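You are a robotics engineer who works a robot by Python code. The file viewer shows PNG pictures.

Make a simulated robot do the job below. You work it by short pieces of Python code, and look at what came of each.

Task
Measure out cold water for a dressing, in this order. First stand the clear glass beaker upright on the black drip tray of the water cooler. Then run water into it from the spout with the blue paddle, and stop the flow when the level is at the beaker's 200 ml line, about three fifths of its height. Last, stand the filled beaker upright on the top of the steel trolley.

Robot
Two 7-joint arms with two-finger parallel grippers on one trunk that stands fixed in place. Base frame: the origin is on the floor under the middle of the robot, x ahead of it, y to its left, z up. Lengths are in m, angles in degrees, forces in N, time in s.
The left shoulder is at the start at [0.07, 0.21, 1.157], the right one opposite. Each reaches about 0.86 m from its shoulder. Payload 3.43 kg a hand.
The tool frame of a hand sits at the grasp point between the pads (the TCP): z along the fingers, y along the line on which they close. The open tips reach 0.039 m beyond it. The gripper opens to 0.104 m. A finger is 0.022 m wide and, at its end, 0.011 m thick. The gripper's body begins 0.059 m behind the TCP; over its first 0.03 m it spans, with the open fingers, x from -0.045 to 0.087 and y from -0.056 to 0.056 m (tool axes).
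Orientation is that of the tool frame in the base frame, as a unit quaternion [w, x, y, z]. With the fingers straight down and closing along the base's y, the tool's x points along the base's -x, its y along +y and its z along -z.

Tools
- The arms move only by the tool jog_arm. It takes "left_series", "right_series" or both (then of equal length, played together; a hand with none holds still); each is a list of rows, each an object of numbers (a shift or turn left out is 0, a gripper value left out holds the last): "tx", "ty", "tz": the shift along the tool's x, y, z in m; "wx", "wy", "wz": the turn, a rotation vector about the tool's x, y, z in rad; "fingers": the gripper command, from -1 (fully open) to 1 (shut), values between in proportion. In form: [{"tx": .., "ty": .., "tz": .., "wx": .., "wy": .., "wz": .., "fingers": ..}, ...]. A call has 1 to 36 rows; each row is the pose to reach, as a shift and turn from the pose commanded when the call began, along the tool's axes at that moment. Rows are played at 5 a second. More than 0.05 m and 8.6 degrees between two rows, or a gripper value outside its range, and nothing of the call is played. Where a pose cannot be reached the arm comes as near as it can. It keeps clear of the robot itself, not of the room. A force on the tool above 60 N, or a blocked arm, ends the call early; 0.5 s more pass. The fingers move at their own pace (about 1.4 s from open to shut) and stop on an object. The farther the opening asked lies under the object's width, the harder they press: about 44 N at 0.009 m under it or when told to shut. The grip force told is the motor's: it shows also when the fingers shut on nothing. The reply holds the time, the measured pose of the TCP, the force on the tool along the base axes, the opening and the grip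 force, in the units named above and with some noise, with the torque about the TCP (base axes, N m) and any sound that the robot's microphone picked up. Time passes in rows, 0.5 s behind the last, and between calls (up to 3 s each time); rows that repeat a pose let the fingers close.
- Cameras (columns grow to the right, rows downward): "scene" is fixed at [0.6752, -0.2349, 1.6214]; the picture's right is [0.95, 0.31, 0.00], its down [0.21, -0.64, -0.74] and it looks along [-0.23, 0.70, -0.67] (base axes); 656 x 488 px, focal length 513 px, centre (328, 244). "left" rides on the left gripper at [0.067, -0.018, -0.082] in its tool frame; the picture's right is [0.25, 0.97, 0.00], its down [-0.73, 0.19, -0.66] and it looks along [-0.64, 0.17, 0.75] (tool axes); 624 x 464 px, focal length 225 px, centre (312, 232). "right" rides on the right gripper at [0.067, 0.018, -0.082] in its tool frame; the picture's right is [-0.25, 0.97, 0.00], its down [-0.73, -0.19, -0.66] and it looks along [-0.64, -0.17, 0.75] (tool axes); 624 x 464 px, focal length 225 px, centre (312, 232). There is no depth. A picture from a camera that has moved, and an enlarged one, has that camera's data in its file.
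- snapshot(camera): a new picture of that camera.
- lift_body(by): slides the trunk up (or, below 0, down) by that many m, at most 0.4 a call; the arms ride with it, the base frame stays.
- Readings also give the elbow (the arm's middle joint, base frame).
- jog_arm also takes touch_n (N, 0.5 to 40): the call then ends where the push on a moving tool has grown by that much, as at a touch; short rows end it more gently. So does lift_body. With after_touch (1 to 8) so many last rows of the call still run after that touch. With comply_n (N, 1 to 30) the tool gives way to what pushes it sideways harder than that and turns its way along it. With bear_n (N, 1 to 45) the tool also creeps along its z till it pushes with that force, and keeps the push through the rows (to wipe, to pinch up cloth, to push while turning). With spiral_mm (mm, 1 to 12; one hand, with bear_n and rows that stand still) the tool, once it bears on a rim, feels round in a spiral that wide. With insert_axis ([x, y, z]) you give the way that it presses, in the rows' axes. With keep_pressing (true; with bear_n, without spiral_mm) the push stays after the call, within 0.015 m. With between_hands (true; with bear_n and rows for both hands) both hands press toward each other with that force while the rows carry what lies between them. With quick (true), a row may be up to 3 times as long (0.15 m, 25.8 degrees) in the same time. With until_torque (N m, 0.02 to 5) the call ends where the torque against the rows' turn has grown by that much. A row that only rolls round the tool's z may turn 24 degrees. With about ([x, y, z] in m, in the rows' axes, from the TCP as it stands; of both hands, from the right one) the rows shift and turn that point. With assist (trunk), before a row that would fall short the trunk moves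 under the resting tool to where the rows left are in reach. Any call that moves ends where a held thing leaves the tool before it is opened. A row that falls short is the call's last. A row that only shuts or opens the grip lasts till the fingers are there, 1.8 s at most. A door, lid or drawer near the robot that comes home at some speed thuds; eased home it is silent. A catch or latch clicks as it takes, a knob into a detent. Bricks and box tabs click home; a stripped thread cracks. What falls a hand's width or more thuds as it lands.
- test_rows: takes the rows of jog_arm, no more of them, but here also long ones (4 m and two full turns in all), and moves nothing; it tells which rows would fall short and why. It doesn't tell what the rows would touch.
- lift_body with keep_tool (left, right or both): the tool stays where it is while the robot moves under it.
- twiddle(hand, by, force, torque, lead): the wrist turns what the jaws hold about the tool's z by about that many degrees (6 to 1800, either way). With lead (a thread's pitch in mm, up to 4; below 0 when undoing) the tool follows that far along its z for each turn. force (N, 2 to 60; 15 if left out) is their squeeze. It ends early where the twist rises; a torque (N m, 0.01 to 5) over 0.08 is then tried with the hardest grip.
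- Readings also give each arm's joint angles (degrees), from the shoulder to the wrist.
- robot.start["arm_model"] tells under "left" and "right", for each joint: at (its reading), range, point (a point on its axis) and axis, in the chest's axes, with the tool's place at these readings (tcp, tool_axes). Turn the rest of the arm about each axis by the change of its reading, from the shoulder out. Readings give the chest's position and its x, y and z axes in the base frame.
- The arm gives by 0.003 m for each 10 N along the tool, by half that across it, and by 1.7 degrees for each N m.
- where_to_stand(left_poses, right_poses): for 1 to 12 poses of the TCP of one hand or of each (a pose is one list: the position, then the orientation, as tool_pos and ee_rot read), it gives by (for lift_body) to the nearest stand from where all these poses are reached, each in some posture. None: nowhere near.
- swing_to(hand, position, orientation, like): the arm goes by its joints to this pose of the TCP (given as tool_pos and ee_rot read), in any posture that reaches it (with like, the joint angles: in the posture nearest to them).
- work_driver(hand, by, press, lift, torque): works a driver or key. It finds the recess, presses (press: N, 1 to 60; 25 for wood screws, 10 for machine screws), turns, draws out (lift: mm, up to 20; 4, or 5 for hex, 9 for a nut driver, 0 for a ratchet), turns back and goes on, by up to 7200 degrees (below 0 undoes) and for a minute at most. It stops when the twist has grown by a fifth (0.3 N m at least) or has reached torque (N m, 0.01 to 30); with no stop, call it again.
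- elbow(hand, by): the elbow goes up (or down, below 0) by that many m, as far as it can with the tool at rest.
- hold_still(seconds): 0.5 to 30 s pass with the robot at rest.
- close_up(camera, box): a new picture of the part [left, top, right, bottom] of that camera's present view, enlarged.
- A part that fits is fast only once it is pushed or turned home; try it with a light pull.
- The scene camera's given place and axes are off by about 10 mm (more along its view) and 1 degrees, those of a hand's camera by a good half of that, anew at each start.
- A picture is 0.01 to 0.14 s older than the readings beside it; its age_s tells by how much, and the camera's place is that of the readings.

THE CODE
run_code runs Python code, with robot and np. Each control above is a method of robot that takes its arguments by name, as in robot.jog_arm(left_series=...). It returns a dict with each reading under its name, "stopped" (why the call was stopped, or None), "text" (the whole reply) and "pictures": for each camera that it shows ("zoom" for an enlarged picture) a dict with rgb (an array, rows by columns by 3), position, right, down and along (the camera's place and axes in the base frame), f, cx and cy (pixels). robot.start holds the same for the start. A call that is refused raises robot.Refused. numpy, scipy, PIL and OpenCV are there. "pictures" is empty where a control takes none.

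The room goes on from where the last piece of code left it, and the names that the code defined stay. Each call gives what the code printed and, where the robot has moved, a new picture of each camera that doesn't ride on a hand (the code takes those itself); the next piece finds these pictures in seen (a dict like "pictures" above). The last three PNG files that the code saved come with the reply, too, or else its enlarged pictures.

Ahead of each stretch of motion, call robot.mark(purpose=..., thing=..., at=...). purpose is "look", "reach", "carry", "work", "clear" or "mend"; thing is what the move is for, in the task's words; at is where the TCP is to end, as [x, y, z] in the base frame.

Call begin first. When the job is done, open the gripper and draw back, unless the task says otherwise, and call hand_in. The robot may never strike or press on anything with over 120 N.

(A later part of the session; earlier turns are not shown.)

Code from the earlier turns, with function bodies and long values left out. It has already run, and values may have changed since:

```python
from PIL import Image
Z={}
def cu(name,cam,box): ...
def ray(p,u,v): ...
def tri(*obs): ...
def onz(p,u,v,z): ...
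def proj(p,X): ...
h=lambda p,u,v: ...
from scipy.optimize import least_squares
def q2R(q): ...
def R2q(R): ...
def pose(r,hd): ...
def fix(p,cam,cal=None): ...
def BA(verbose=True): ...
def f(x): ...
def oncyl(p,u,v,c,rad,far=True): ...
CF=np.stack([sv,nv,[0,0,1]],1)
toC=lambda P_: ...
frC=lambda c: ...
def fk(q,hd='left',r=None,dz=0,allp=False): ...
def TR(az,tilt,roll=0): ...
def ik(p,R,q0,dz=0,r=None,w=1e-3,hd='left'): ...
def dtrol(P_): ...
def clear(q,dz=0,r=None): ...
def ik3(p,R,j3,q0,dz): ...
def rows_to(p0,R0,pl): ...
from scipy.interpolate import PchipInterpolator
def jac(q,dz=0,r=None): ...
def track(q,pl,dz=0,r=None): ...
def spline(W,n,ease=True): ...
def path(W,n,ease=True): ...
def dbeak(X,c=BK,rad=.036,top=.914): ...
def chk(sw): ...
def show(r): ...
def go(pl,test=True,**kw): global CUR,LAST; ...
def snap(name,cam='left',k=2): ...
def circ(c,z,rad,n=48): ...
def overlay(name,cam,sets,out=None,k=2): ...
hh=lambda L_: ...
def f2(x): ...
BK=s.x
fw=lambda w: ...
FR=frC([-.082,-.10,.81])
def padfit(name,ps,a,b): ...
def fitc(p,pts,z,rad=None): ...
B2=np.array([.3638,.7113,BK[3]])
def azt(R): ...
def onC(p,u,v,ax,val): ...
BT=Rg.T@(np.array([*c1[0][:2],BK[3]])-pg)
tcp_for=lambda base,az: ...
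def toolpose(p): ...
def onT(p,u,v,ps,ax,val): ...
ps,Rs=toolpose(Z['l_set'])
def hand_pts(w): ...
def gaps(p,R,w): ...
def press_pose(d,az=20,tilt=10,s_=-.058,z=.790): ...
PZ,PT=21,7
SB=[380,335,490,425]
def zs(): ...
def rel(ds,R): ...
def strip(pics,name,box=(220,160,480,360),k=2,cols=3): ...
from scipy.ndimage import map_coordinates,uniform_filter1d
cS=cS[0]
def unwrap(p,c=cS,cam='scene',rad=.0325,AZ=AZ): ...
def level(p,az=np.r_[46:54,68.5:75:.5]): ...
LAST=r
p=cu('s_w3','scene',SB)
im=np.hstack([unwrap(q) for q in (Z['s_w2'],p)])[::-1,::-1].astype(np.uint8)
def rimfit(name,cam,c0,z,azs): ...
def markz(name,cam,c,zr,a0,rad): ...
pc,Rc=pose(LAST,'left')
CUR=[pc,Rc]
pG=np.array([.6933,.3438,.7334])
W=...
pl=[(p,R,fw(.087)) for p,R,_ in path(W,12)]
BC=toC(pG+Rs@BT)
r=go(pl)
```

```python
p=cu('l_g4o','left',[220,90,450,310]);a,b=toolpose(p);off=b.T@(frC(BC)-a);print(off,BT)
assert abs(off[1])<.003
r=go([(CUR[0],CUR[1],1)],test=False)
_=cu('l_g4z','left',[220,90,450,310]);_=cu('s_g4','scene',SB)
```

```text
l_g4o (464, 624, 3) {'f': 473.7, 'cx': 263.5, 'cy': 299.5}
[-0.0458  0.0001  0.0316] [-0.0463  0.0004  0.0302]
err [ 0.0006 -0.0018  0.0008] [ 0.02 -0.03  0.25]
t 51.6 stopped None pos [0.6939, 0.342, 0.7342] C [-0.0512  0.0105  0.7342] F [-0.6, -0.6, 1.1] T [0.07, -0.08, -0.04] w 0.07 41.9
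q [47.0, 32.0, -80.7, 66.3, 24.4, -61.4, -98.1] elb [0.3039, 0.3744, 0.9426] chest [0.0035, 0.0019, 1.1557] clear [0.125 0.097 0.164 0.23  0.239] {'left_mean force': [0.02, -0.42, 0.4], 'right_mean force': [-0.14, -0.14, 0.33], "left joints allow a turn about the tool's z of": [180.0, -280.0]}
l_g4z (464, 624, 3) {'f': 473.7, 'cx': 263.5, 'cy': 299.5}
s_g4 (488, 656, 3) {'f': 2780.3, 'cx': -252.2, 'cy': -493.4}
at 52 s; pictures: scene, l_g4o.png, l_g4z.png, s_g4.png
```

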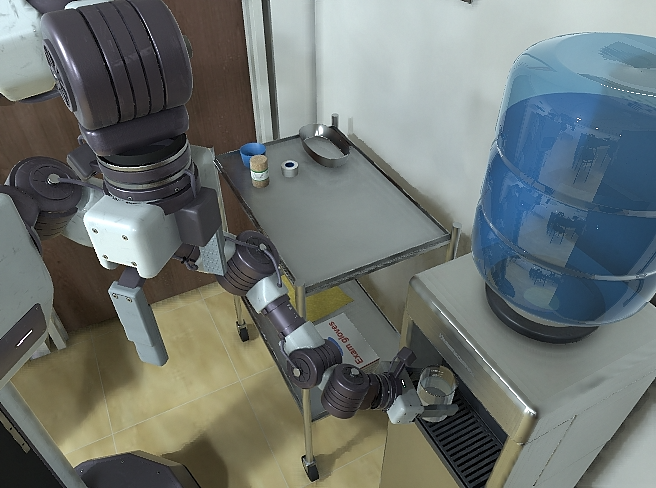

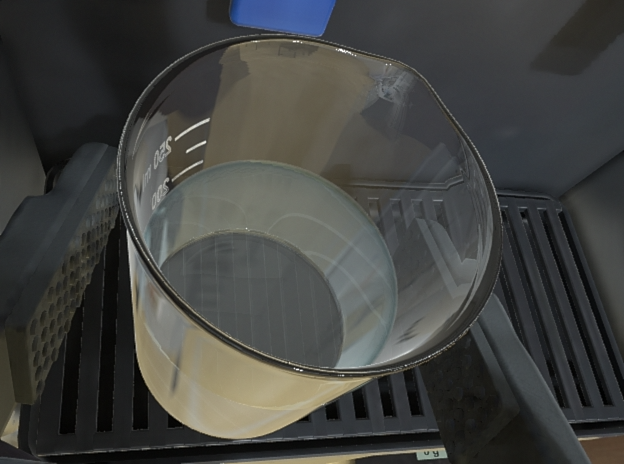

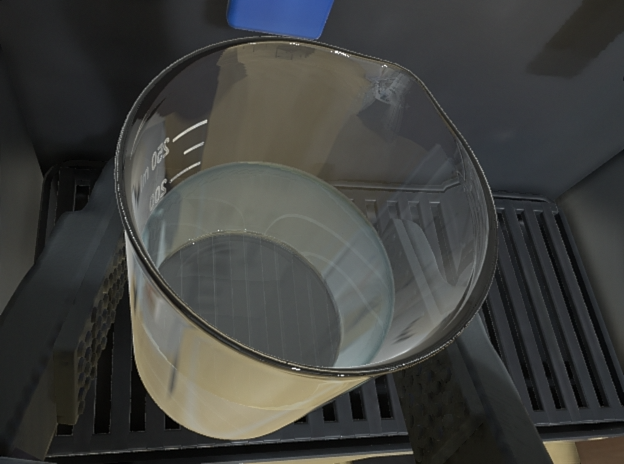

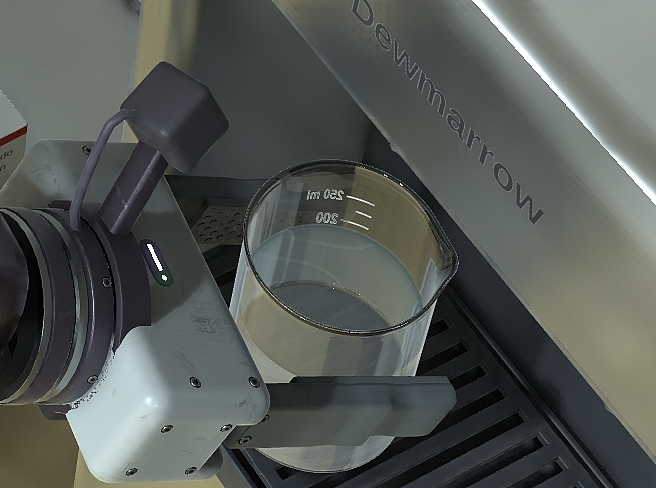

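```python
A0,T0=azt(Rs)
DEST=frC([-.48,.045,BK[3]]);DA=50
PD=DEST-TR(DA,T0)@BT;print(DEST,PD)
robot.mark(purpose='carry',thing='filled beaker',at=PD.tolist())
U=pG+CF@[0,-.007,.010]
r=go([(pG+(U-pG)*t,TR(A0,T0),1) for t in(.15,.5,.85,1)],test=False)
_=cu('l_g5z','left',[220,90,450,310])
W=[[*U,A0,T0],[*tcp_for(frC([-.056,-.03,.698]),31),31,T0],[*tcp_for(frC([-.064,-.068,.715]),27),27,T0],[*(FR+[0,0,.01]),22,T0],[*frC([-.19,-.092,.93]),16,T0],[.49,.54,.94,33,T0],[*(PD+CF@[.03,-.003,.04]),DA-3,T0],[*(PD+[0,0,.008]),DA,T0]]
Wn=np.array(W);d=np.sqrt((np.diff(Wn[:,:3],axis=0)**2).sum(1)+(np.diff(Wn[:,3])*.003)**2);u=np.r_[0,np.cumsum(d)];print(u[-1]);u/=u[-1]
t=np.arange(1,37)/36;t=.12*t+.88*(3*t*t-2*t**3)
pl=[(w[:3],TR(w[3],w[4]),1) for w in PchipInterpolator(u,Wn)(t)]
for it,(q,e) in list(zip(pl,track(LAST['left_joint angles'],pl)))[1::2]:
    g=gaps(it[0],it[1],.07);print(toC(it[0]+it[1]@BT).round(3),q.round(0),round(e,3),np.array(clear(q)),round(g['wall'],3),round(g['top'],3),round(min(dtrol(x) for x in circ(it[0]+it[1]@BT,(it[0]+it[1]@BT)[2],.035,12)),3))
print(robot.test_rows(left_series=rows_to(*CUR,pl))['text'])
```

```text
[0.4144 0.6691 0.8207] [0.4092 0.6635 0.8754]
err [-0.0005 -0.0011  0.0018] [-0.11  0.09  0.18]
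t 52.8 stopped None pos [0.6879, 0.3377, 0.7452] C [-0.0524  0.0032  0.7452] F [0.7, -0.1, -2.4] T [-0.05, 0.01, 0.01] w 0.07 41.9
q [47.4, 33.3, -81.2, 70.2, 25.2, -64.2, -99.1] elb [0.2994, 0.3787, 0.9482] chest [0.0047, 0.0031, 1.156] clear [0.124 0.096 0.163 0.23  0.238] {"left joints allow a turn about the tool's z of": [180.0, -270.0]}
l_g5z (464, 624, 3) {'f': 473.7, 'cx': 263.5, 'cy': 299.5}
0.6590819254265193
[-0.052  0.002  0.69 ] [ 47.  33. -82.  70.  26. -64. -99.] 0.0 [0.126 0.097 0.163 0.229 0.237] 0.018 0.032 0.231
[-0.054 -0.016  0.694] [  47.   35.  -85.   75.   29.  -66. -100.] 0.0 [0.127 0.097 0.161 0.226 0.232] 0.02 0.044 0.229
[-0.058 -0.042  0.702] [  49.   37.  -91.   83.   35.  -70. -103.] 0.0 [0.131 0.099 0.159 0.221 0.224] 0.024 0.064 0.225
[-0.065 -0.07   0.716] [  52.   40.  -99.   91.   43.  -73. -106.] 0.0 [0.14  0.104 0.157 0.214 0.214] 0.033 0.088 0.218
[-0.074 -0.087  0.751] [  58.   43. -107.  101.   50.  -76. -111.] 0.0 [0.161 0.114 0.153 0.204 0.204] 0.042 0.086 0.209
[-0.091 -0.1    0.789] [  67.   47. -118.  111.   60.  -79. -117.] 0.0 [0.193 0.13  0.15  0.193 0.191] 0.049 0.062 0.192
[-0.126 -0.101  0.833] [  75.   54. -125.  122.   64.  -78. -121.] 0.0 [0.241 0.148 0.15  0.176 0.169] 0.049 0.049 0.158
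[-0.167 -0.093  0.868] [  71.   71. -106.  130.   19.  -73.  -95.] 0.001 [0.269 0.174 0.174 0.163 0.148] 0.05 0.05 0.12
[-0.204 -0.076  0.878] [  74.   78. -104.  131.    7.  -67.  -86.] 0.0 [0.291 0.192 0.181 0.148 0.127] 0.061 0.061 0.089
[-0.245 -0.047  0.882] [  76.   84. -103.  128.    1.  -63.  -80.] 0.0 [0.306 0.204 0.171 0.136 0.114] 0.046 0.046 0.058
[-0.289 -0.014  0.884] [  77.   88. -102.  125.   -6.  -61.  -74.] 0.0 [0.317 0.215 0.165 0.133 0.116] 0.076 0.076 0.046
[-0.33   0.012  0.885] [  78.   90. -101.  121.  -10.  -60.  -69.] 0.0 [0.324 0.225 0.165 0.138 0.128] 0.119 0.119 0.047
[-0.37   0.028  0.882] [  78.   93. -102.  118.  -10.  -59.  -67.] 0.0 [0.331 0.225 0.168 0.146 0.125] 0.159 0.159 0.044
[-0.41   0.036  0.874] [  76.   95. -103.  116.   -8.  -59.  -67.] 0.0 [0.337 0.217 0.171 0.153 0.117] 0.193 0.193 0.036
[-0.441  0.041  0.864] [  75.   97. -105.  114.   -4.  -58.  -67.] 0.0 [0.341 0.208 0.166 0.143 0.107] 0.22 0.22 0.026
[-0.461  0.044  0.852] [  73.   97. -107.  112.   -0.  -58.  -67.] 0.0 [0.342 0.195 0.154 0.13  0.094] 0.239 0.239 0.014
[-0.474  0.045  0.837] [  71.   97. -109.  110.    5.  -57.  -68.] 0.0 [0.34  0.179 0.139 0.115 0.079] 0.25 0.25 0.0
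[-0.48   0.045  0.829] [  70.   96. -110.  109.    7.  -57.  -68.] 0.0 [0.338 0.171 0.131 0.107 0.071] 0.255 0.255 0.0
every row is in reach
at 53 s; pictures: scene, l_g5z.png
```

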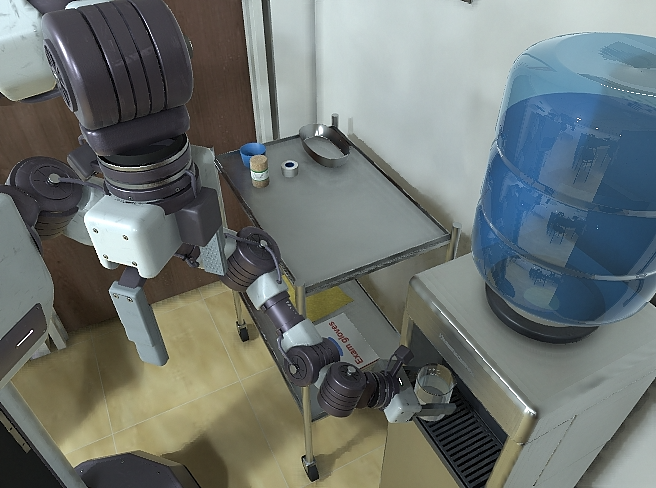

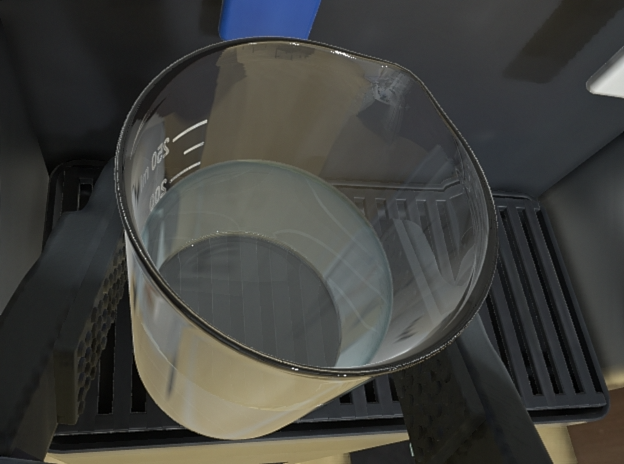

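```python
r=go(pl)
_=snap('l_tr');a,b=toolpose(Z['l_tr']);print(toC(a+b@BT),azt(b),(b@Rs.T)[:,2]);_=cu('s_tr','scene',[280,160,400,250])
```

```text
err [-0.0026 -0.0012  0.0036] [-0.2   0.36  0.01]
t 60.5 stopped None pos [0.4066, 0.6623, 0.887] C [-0.4808  0.0346  0.887 ] F [-0.2, 0.5, -3.0] T [-0.02, 0.03, 0.0] w 0.07 42.6
q [58.2, 97.0, -98.5, 111.5, 6.7, -58.3, -67.0] elb [0.056, 0.5665, 1.1614] chest [0.0042, 0.004, 1.155] clear [0.345 0.178 0.136 0.112 0.076] {"left joints allow a turn about the tool's z of": [100.0, -240.0]}
[-0.4802  0.0422  0.8314] (np.float64(50.09909133504089), np.float64(25.53223636618727)) [ 0.0087 -0.0009  1.    ]
s_tr (488, 656, 3) {'f': 2780.3, 'cx': 262.9, 'cy': 455.5}
at 61 s; pictures: scene, l_tr.png, s_tr.png
```

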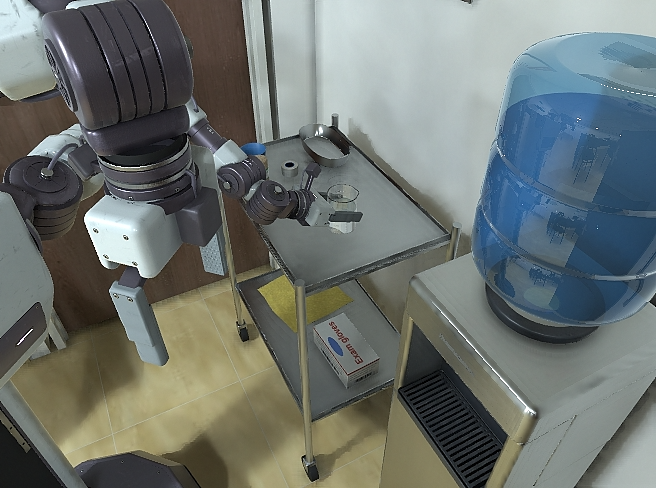

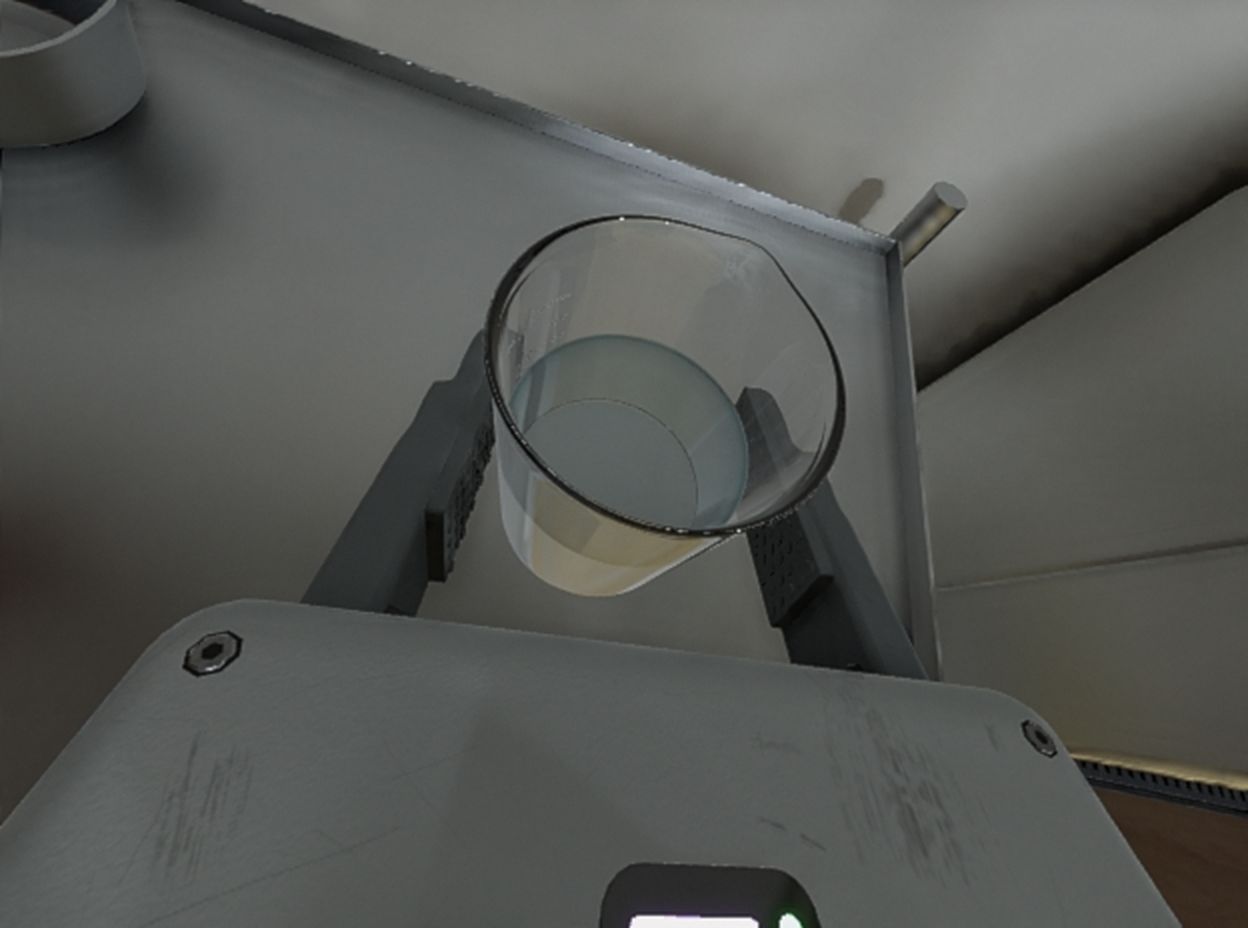

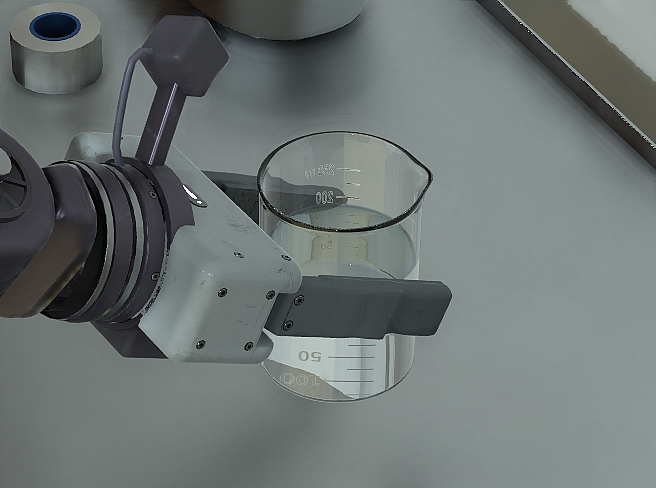

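```python
CUR=[a,b];Rd=TR(DA,T0)
r=go([(a+[0,0,-d],Rd,1) for d in(.003,.006,.008,.0095,.011,.0125,.014,.0155,.017)],touch_n=4)
print(toC(pose(r,'left')[0]+pose(r,'left')[1]@BT))
_=cu('l_g6z','left',[220,90,450,310]);_=cu('s_tr2','scene',[295,172,395,247])
overlay('l_g6z','left',[]);overlay('s_tr2','scene',[])
```

```text
err [ 0.0002 -0.0002  0.0076] [ 0.1  -0.06  0.04]
t 62.4 stopped stopped in row 7 (left hand): the force on the tool changed by as much as was asked; the commanded pose now lies on the row's line, as far along as the tool got pos [0.4076, 0.6616, 0.8768] C [-0.4796  0.0349  0.8768] F [-0.3, 0.5, -1.8] T [0.04, 0.02, -0.01] w 0.07 42.6
q [56.5, 95.8, -99.6, 110.3, 11.2, -58.2, -68.6] elb [0.0619, 0.5655, 1.1548] chest [0.0042, 0.0041, 1.155] clear [0.34  0.166 0.126 0.102 0.067] {"left joints allow a turn about the tool's z of": [100.0, -240.0], 'stopped in row 7 (left hand)': "the force on the tool changed by as much as was asked; the commanded pose now lies on the row's line, as far along as the tool got"}
[-0.4798  0.0426  0.8221]
l_g6z (464, 624, 3) {'f': 473.7, 'cx': 263.5, 'cy': 299.5}
s_tr2 (488, 656, 3) {'f': 3336.4, 'cx': 217.4, 'cy': 468.5}
at 62 s; pictures: scene, l_g6z.png, s_tr2.png
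```

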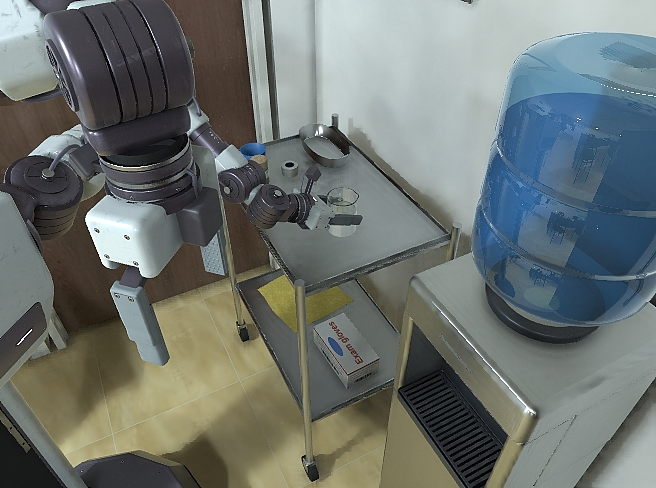

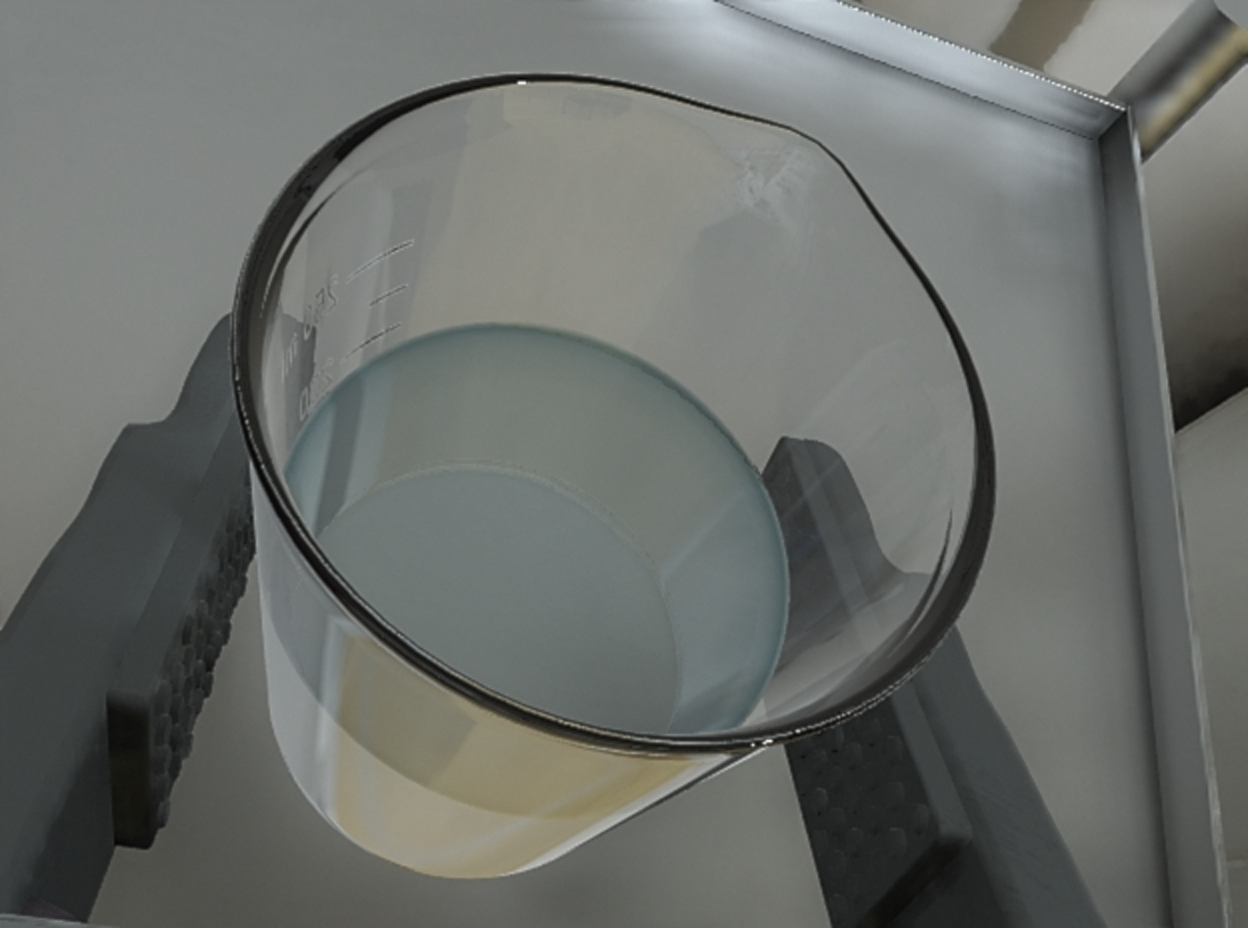

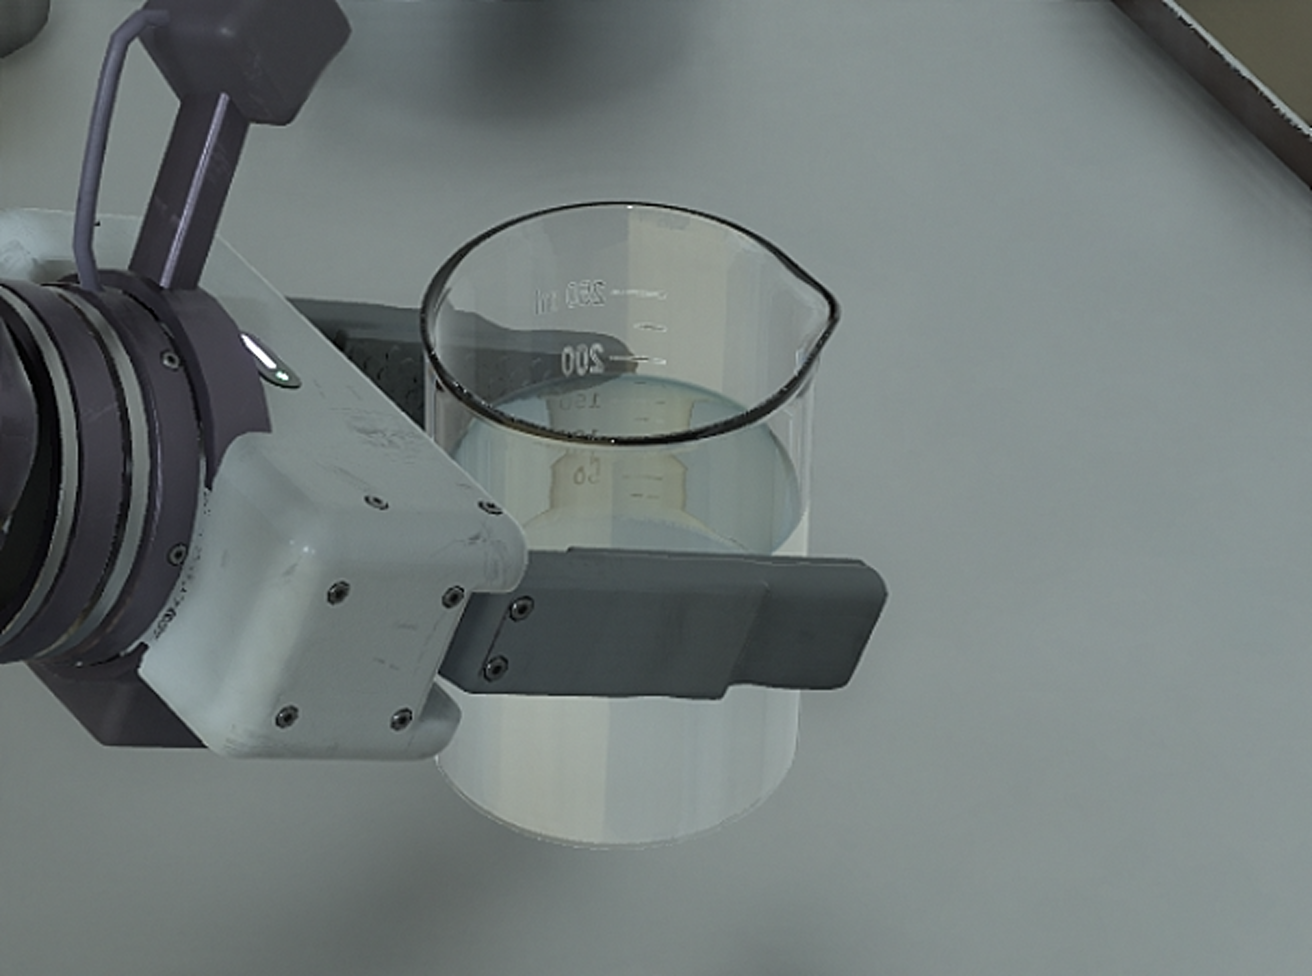

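```python
g6=fix(Z['l_g6z'],'left');a,b=toolpose(Z['l_g6z']);c0=a+b@BT
zr=.9138
for it in range(4):
    c,e=fitc(g6,hh([(240,340),(262,240),(340,143),(430,95),(540,77),(960,345),(986,470),(965,590),(880,692),(760,740),(620,738),(480,693),(370,618),(285,510)]),zr)
    zr=g6['position'][2]-(g6['position'][2]-zr)*.0349/c[2]
print(c,e,zr)
far=hh([(285,478),(340,382),(420,335),(500,323),(600,341),(700,402),(765,490),(789,590),(775,670)]);near=hh([(320,700),(400,773),(500,812),(590,820)])
def fz(p,E,c):
    s=least_squares(lambda x:[np.linalg.norm(onz(p,u,v,x[0])[:2]-c[:2])-x[1] for u,v in E],[.88,.033]);return s.x,abs(s.fun).max().round(4)
print('far',fz(g6,far,c),'all',fz(g6,far+near,c),'base',fz(g6,hh([(272,725),(310,805),(380,858),(470,879),(540,866)]),c))
for rad in(.0327,.0339,.0347):
    print(rad,[(n,round(oncyl(g6,u/2,v/2,c,rad)[0][2],4)) for n,(u,v) in {'250':(412,243),'200':(400,326)}.items()],'water',np.round([oncyl(g6,u,v,c,rad)[0][2] for u,v in far[1:-1]],4),np.round([oncyl(g6,u,v,c,rad,False)[0][2] for u,v in near[:3]],4))
s2=fix(Z['s_tr2'],'scene');c2,e=fitc(s2,hh([(424,320),(450,258),(530,215),(625,202),(720,220),(790,390),(720,427),(620,441),(520,425),(452,380)]),zr);print(c2,e)
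for rad in(.0327,.0339,.0347):print(rad,[(n,round(oncyl(s2,u/2,v/2,c2,rad)[0][2],4)) for n,(u,v) in {'250':(640,293),'200':(640,359),'water':(640,374)}.items()],'base',oncyl(s2,305,424.5,c2,rad,False)[0][2])
print(fz(s2,hh([(640,374),(560,381),(720,394),(785,445),(802,490),(790,535),(455,450)]),c2))
```

```text
[0.4138 0.6674 0.0349] 0.0003 0.9139480889795282
far (array([0.8774, 0.0328]), np.float64(0.0004)) all (array([0.8758, 0.0339]), np.float64(0.0012)) base (array([0.8204, 0.0349]), np.float64(0.0002))
0.0327 [('250', np.float64(0.8965)), ('200', np.float64(0.8816))] water [0.878  0.8779 0.8775 0.8774 0.8774 0.8774 0.8779] [0.8693 0.87   0.8693]
0.0339 [('250', np.float64(0.8948)), ('200', np.float64(0.8796))] water [0.8751 0.876  0.876  0.876  0.876  0.8758 0.8756] [0.8758 0.8752 0.8752]
0.0347 [('250', np.float64(0.8937)), ('200', np.float64(0.8783))] water [0.8733 0.8747 0.875  0.8751 0.8751 0.8747 0.8741] [0.8799 0.8786 0.879 ]
[0.4102 0.6688 0.0352] 0.0005
0.0327 [('250', np.float64(0.8959)), ('200', np.float64(0.881)), ('water', np.float64(0.8776))] base 0.8188083556650726
0.0339 [('250', np.float64(0.895)), ('200', np.float64(0.8801)), ('water', np.float64(0.8767))] base 0.8198498905313253
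0.0347 [('250', np.float64(0.8944)), ('200', np.float64(0.8795)), ('water', np.float64(0.8761))] base 0.8205442471068788
(array([0.8771, 0.0328]), np.float64(0.0016))
at 62 s; pictures: none, as the robot has not moved
```

```python
a,b=CUR;a=a+[0,0,-.0006]
END=a-.125*b[:,2]+[0,0,.035]
pl=[(a+(END-a)*t,b,-1) for t in (lambda t:.3*t+.7*(3*t*t-2*t**3))(np.arange(1,9)/8)]
tx=robot.test_rows(left_series=rows_to(*CUR,pl))['text'];print(tx)
for q,e in track(LAST['left_joint angles'],pl)[1::2]:print(q.round(0),round(e,3),np.array(clear(q)))
assert 'every' in tx
robot.mark(purpose='clear',thing='filled beaker',at=END.tolist())
r=go([(CUR[0],b,-1)],test=False)
assert r['left_grip_width']>.098
r=go(pl,test=False)
_=snap('l_end');_=cu('s_end','scene',[295,172,395,247]);_=cu('r_end','right',[370,90,570,260])
```

```text
every row is in reach
[ 57.  98. -99. 115.  11. -61. -69.] 0.0 [0.352 0.182 0.14  0.116 0.08 ]
[ 57. 103. -98. 125.  11. -66. -71.] 0.0 [0.375 0.214 0.175 0.144 0.108]
[ 58. 107. -96. 134.   9. -70. -71.] 0.0 [0.397 0.25  0.213 0.175 0.135]
[ 51. 110. -89. 139.   4. -73. -65.] 0.0 [0.418 0.276 0.237 0.196 0.152]
err [-0.0006 -0.0003 -0.0003] [ 0.05 -0.33 -0.03]
t 63.4 stopped None pos [0.407, 0.6613, 0.8765] C [-0.4798  0.0342  0.8765] F [-0.2, -1.1, 0.2] T [0.02, 0.01, -0.01] w 0.1035 0.1
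q [56.2, 95.6, -100.0, 110.1, 12.7, -58.2, -69.2] elb [0.0626, 0.5662, 1.1537] chest [0.0039, 0.0035, 1.1551] clear [0.339 0.164 0.124 0.101 0.066] {'left_mean force': [0.06, -0.01, -0.56], 'right_mean force': [0.12, 0.04, 0.03], "left joints allow a turn about the tool's z of": [100.0, -240.0]}
err [-0.0006 -0.0015  0.0002] [-0.03 -0.4  -0.15]
t 66.3 stopped None pos [0.3343, 0.5733, 0.9645] C [-0.4692 -0.0794  0.9645] F [-0.5, -0.1, 0.1] T [0.02, 0.03, 0.0] w 0.1035 0.0
q [57.4, 110.1, -97.2, 140.0, 15.9, -73.4, -77.7] elb [-0.0113, 0.5521, 1.2014] chest [0.0022, 0.0031, 1.1539] clear [0.409 0.269 0.24  0.199 0.153] {"left joints allow a turn about the tool's z of": [180.0, -310.0]}
s_end (488, 656, 3) {'f': 3336.4, 'cx': 217.4, 'cy': 468.5}
r_end (464, 624, 3) {'f': 613.0, 'cx': -119.2, 'cy': 387.6}
at 66 s; pictures: scene, l_end.png, s_end.png, r_end.png
```

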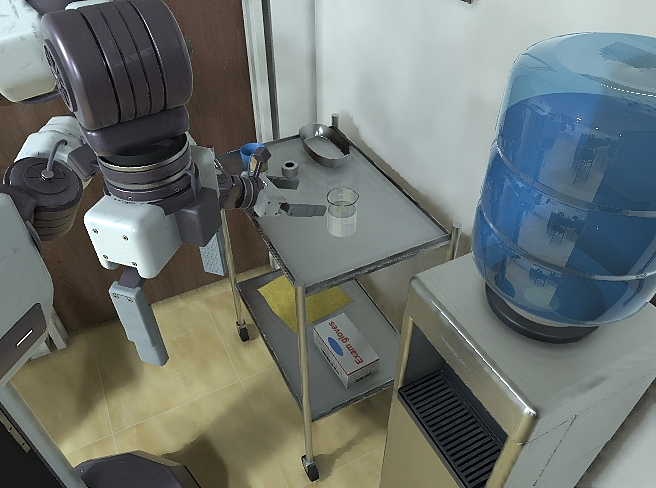

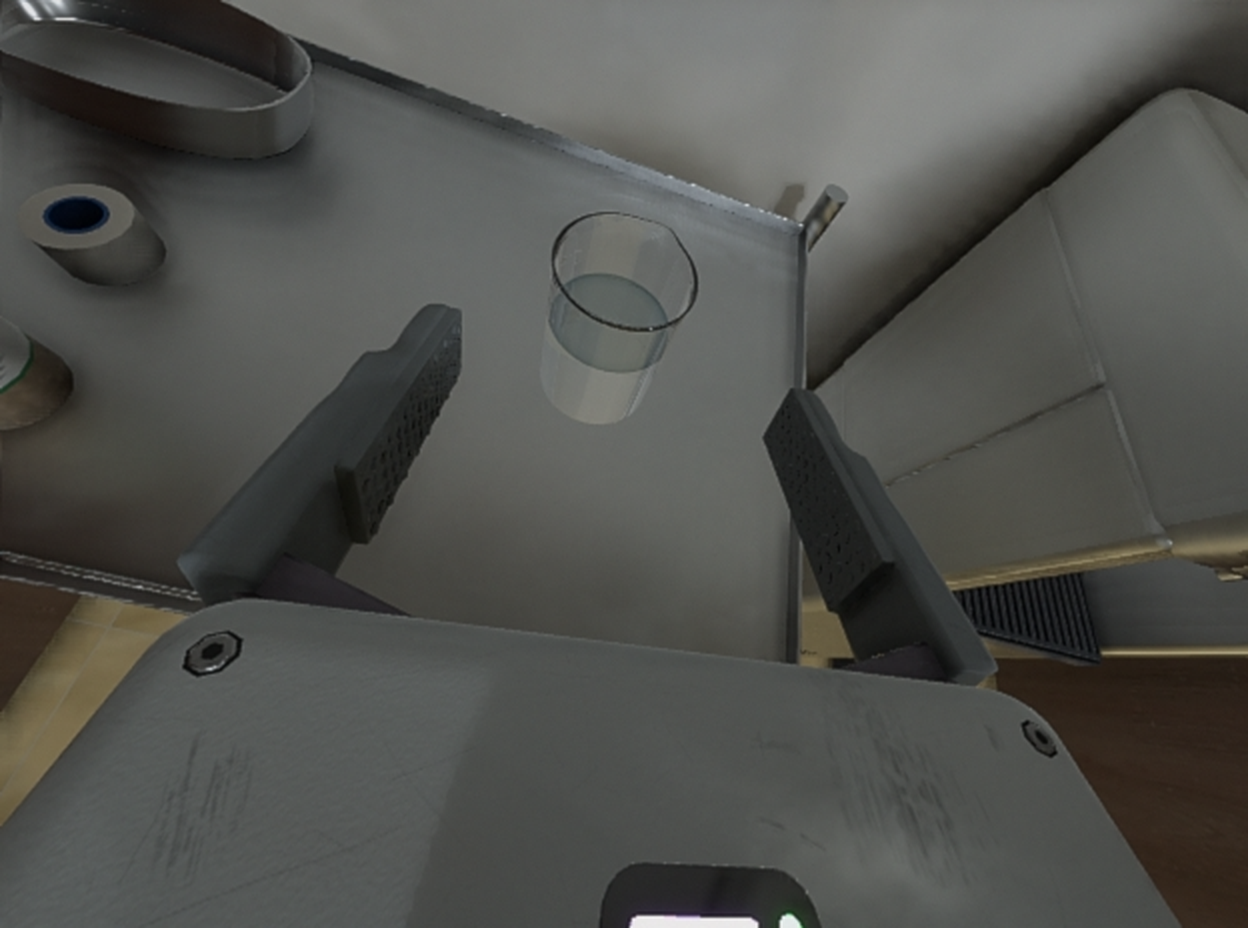

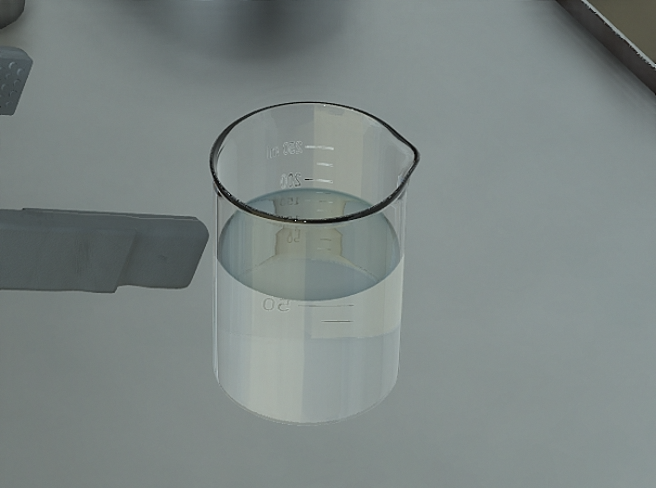

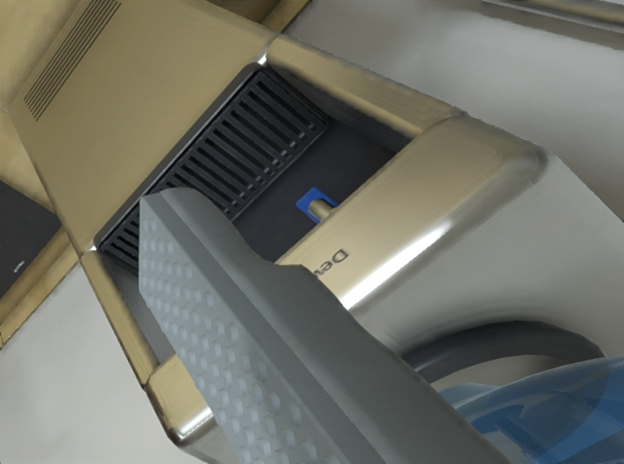

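Request:
hand_in()

```text
Handed in.
```

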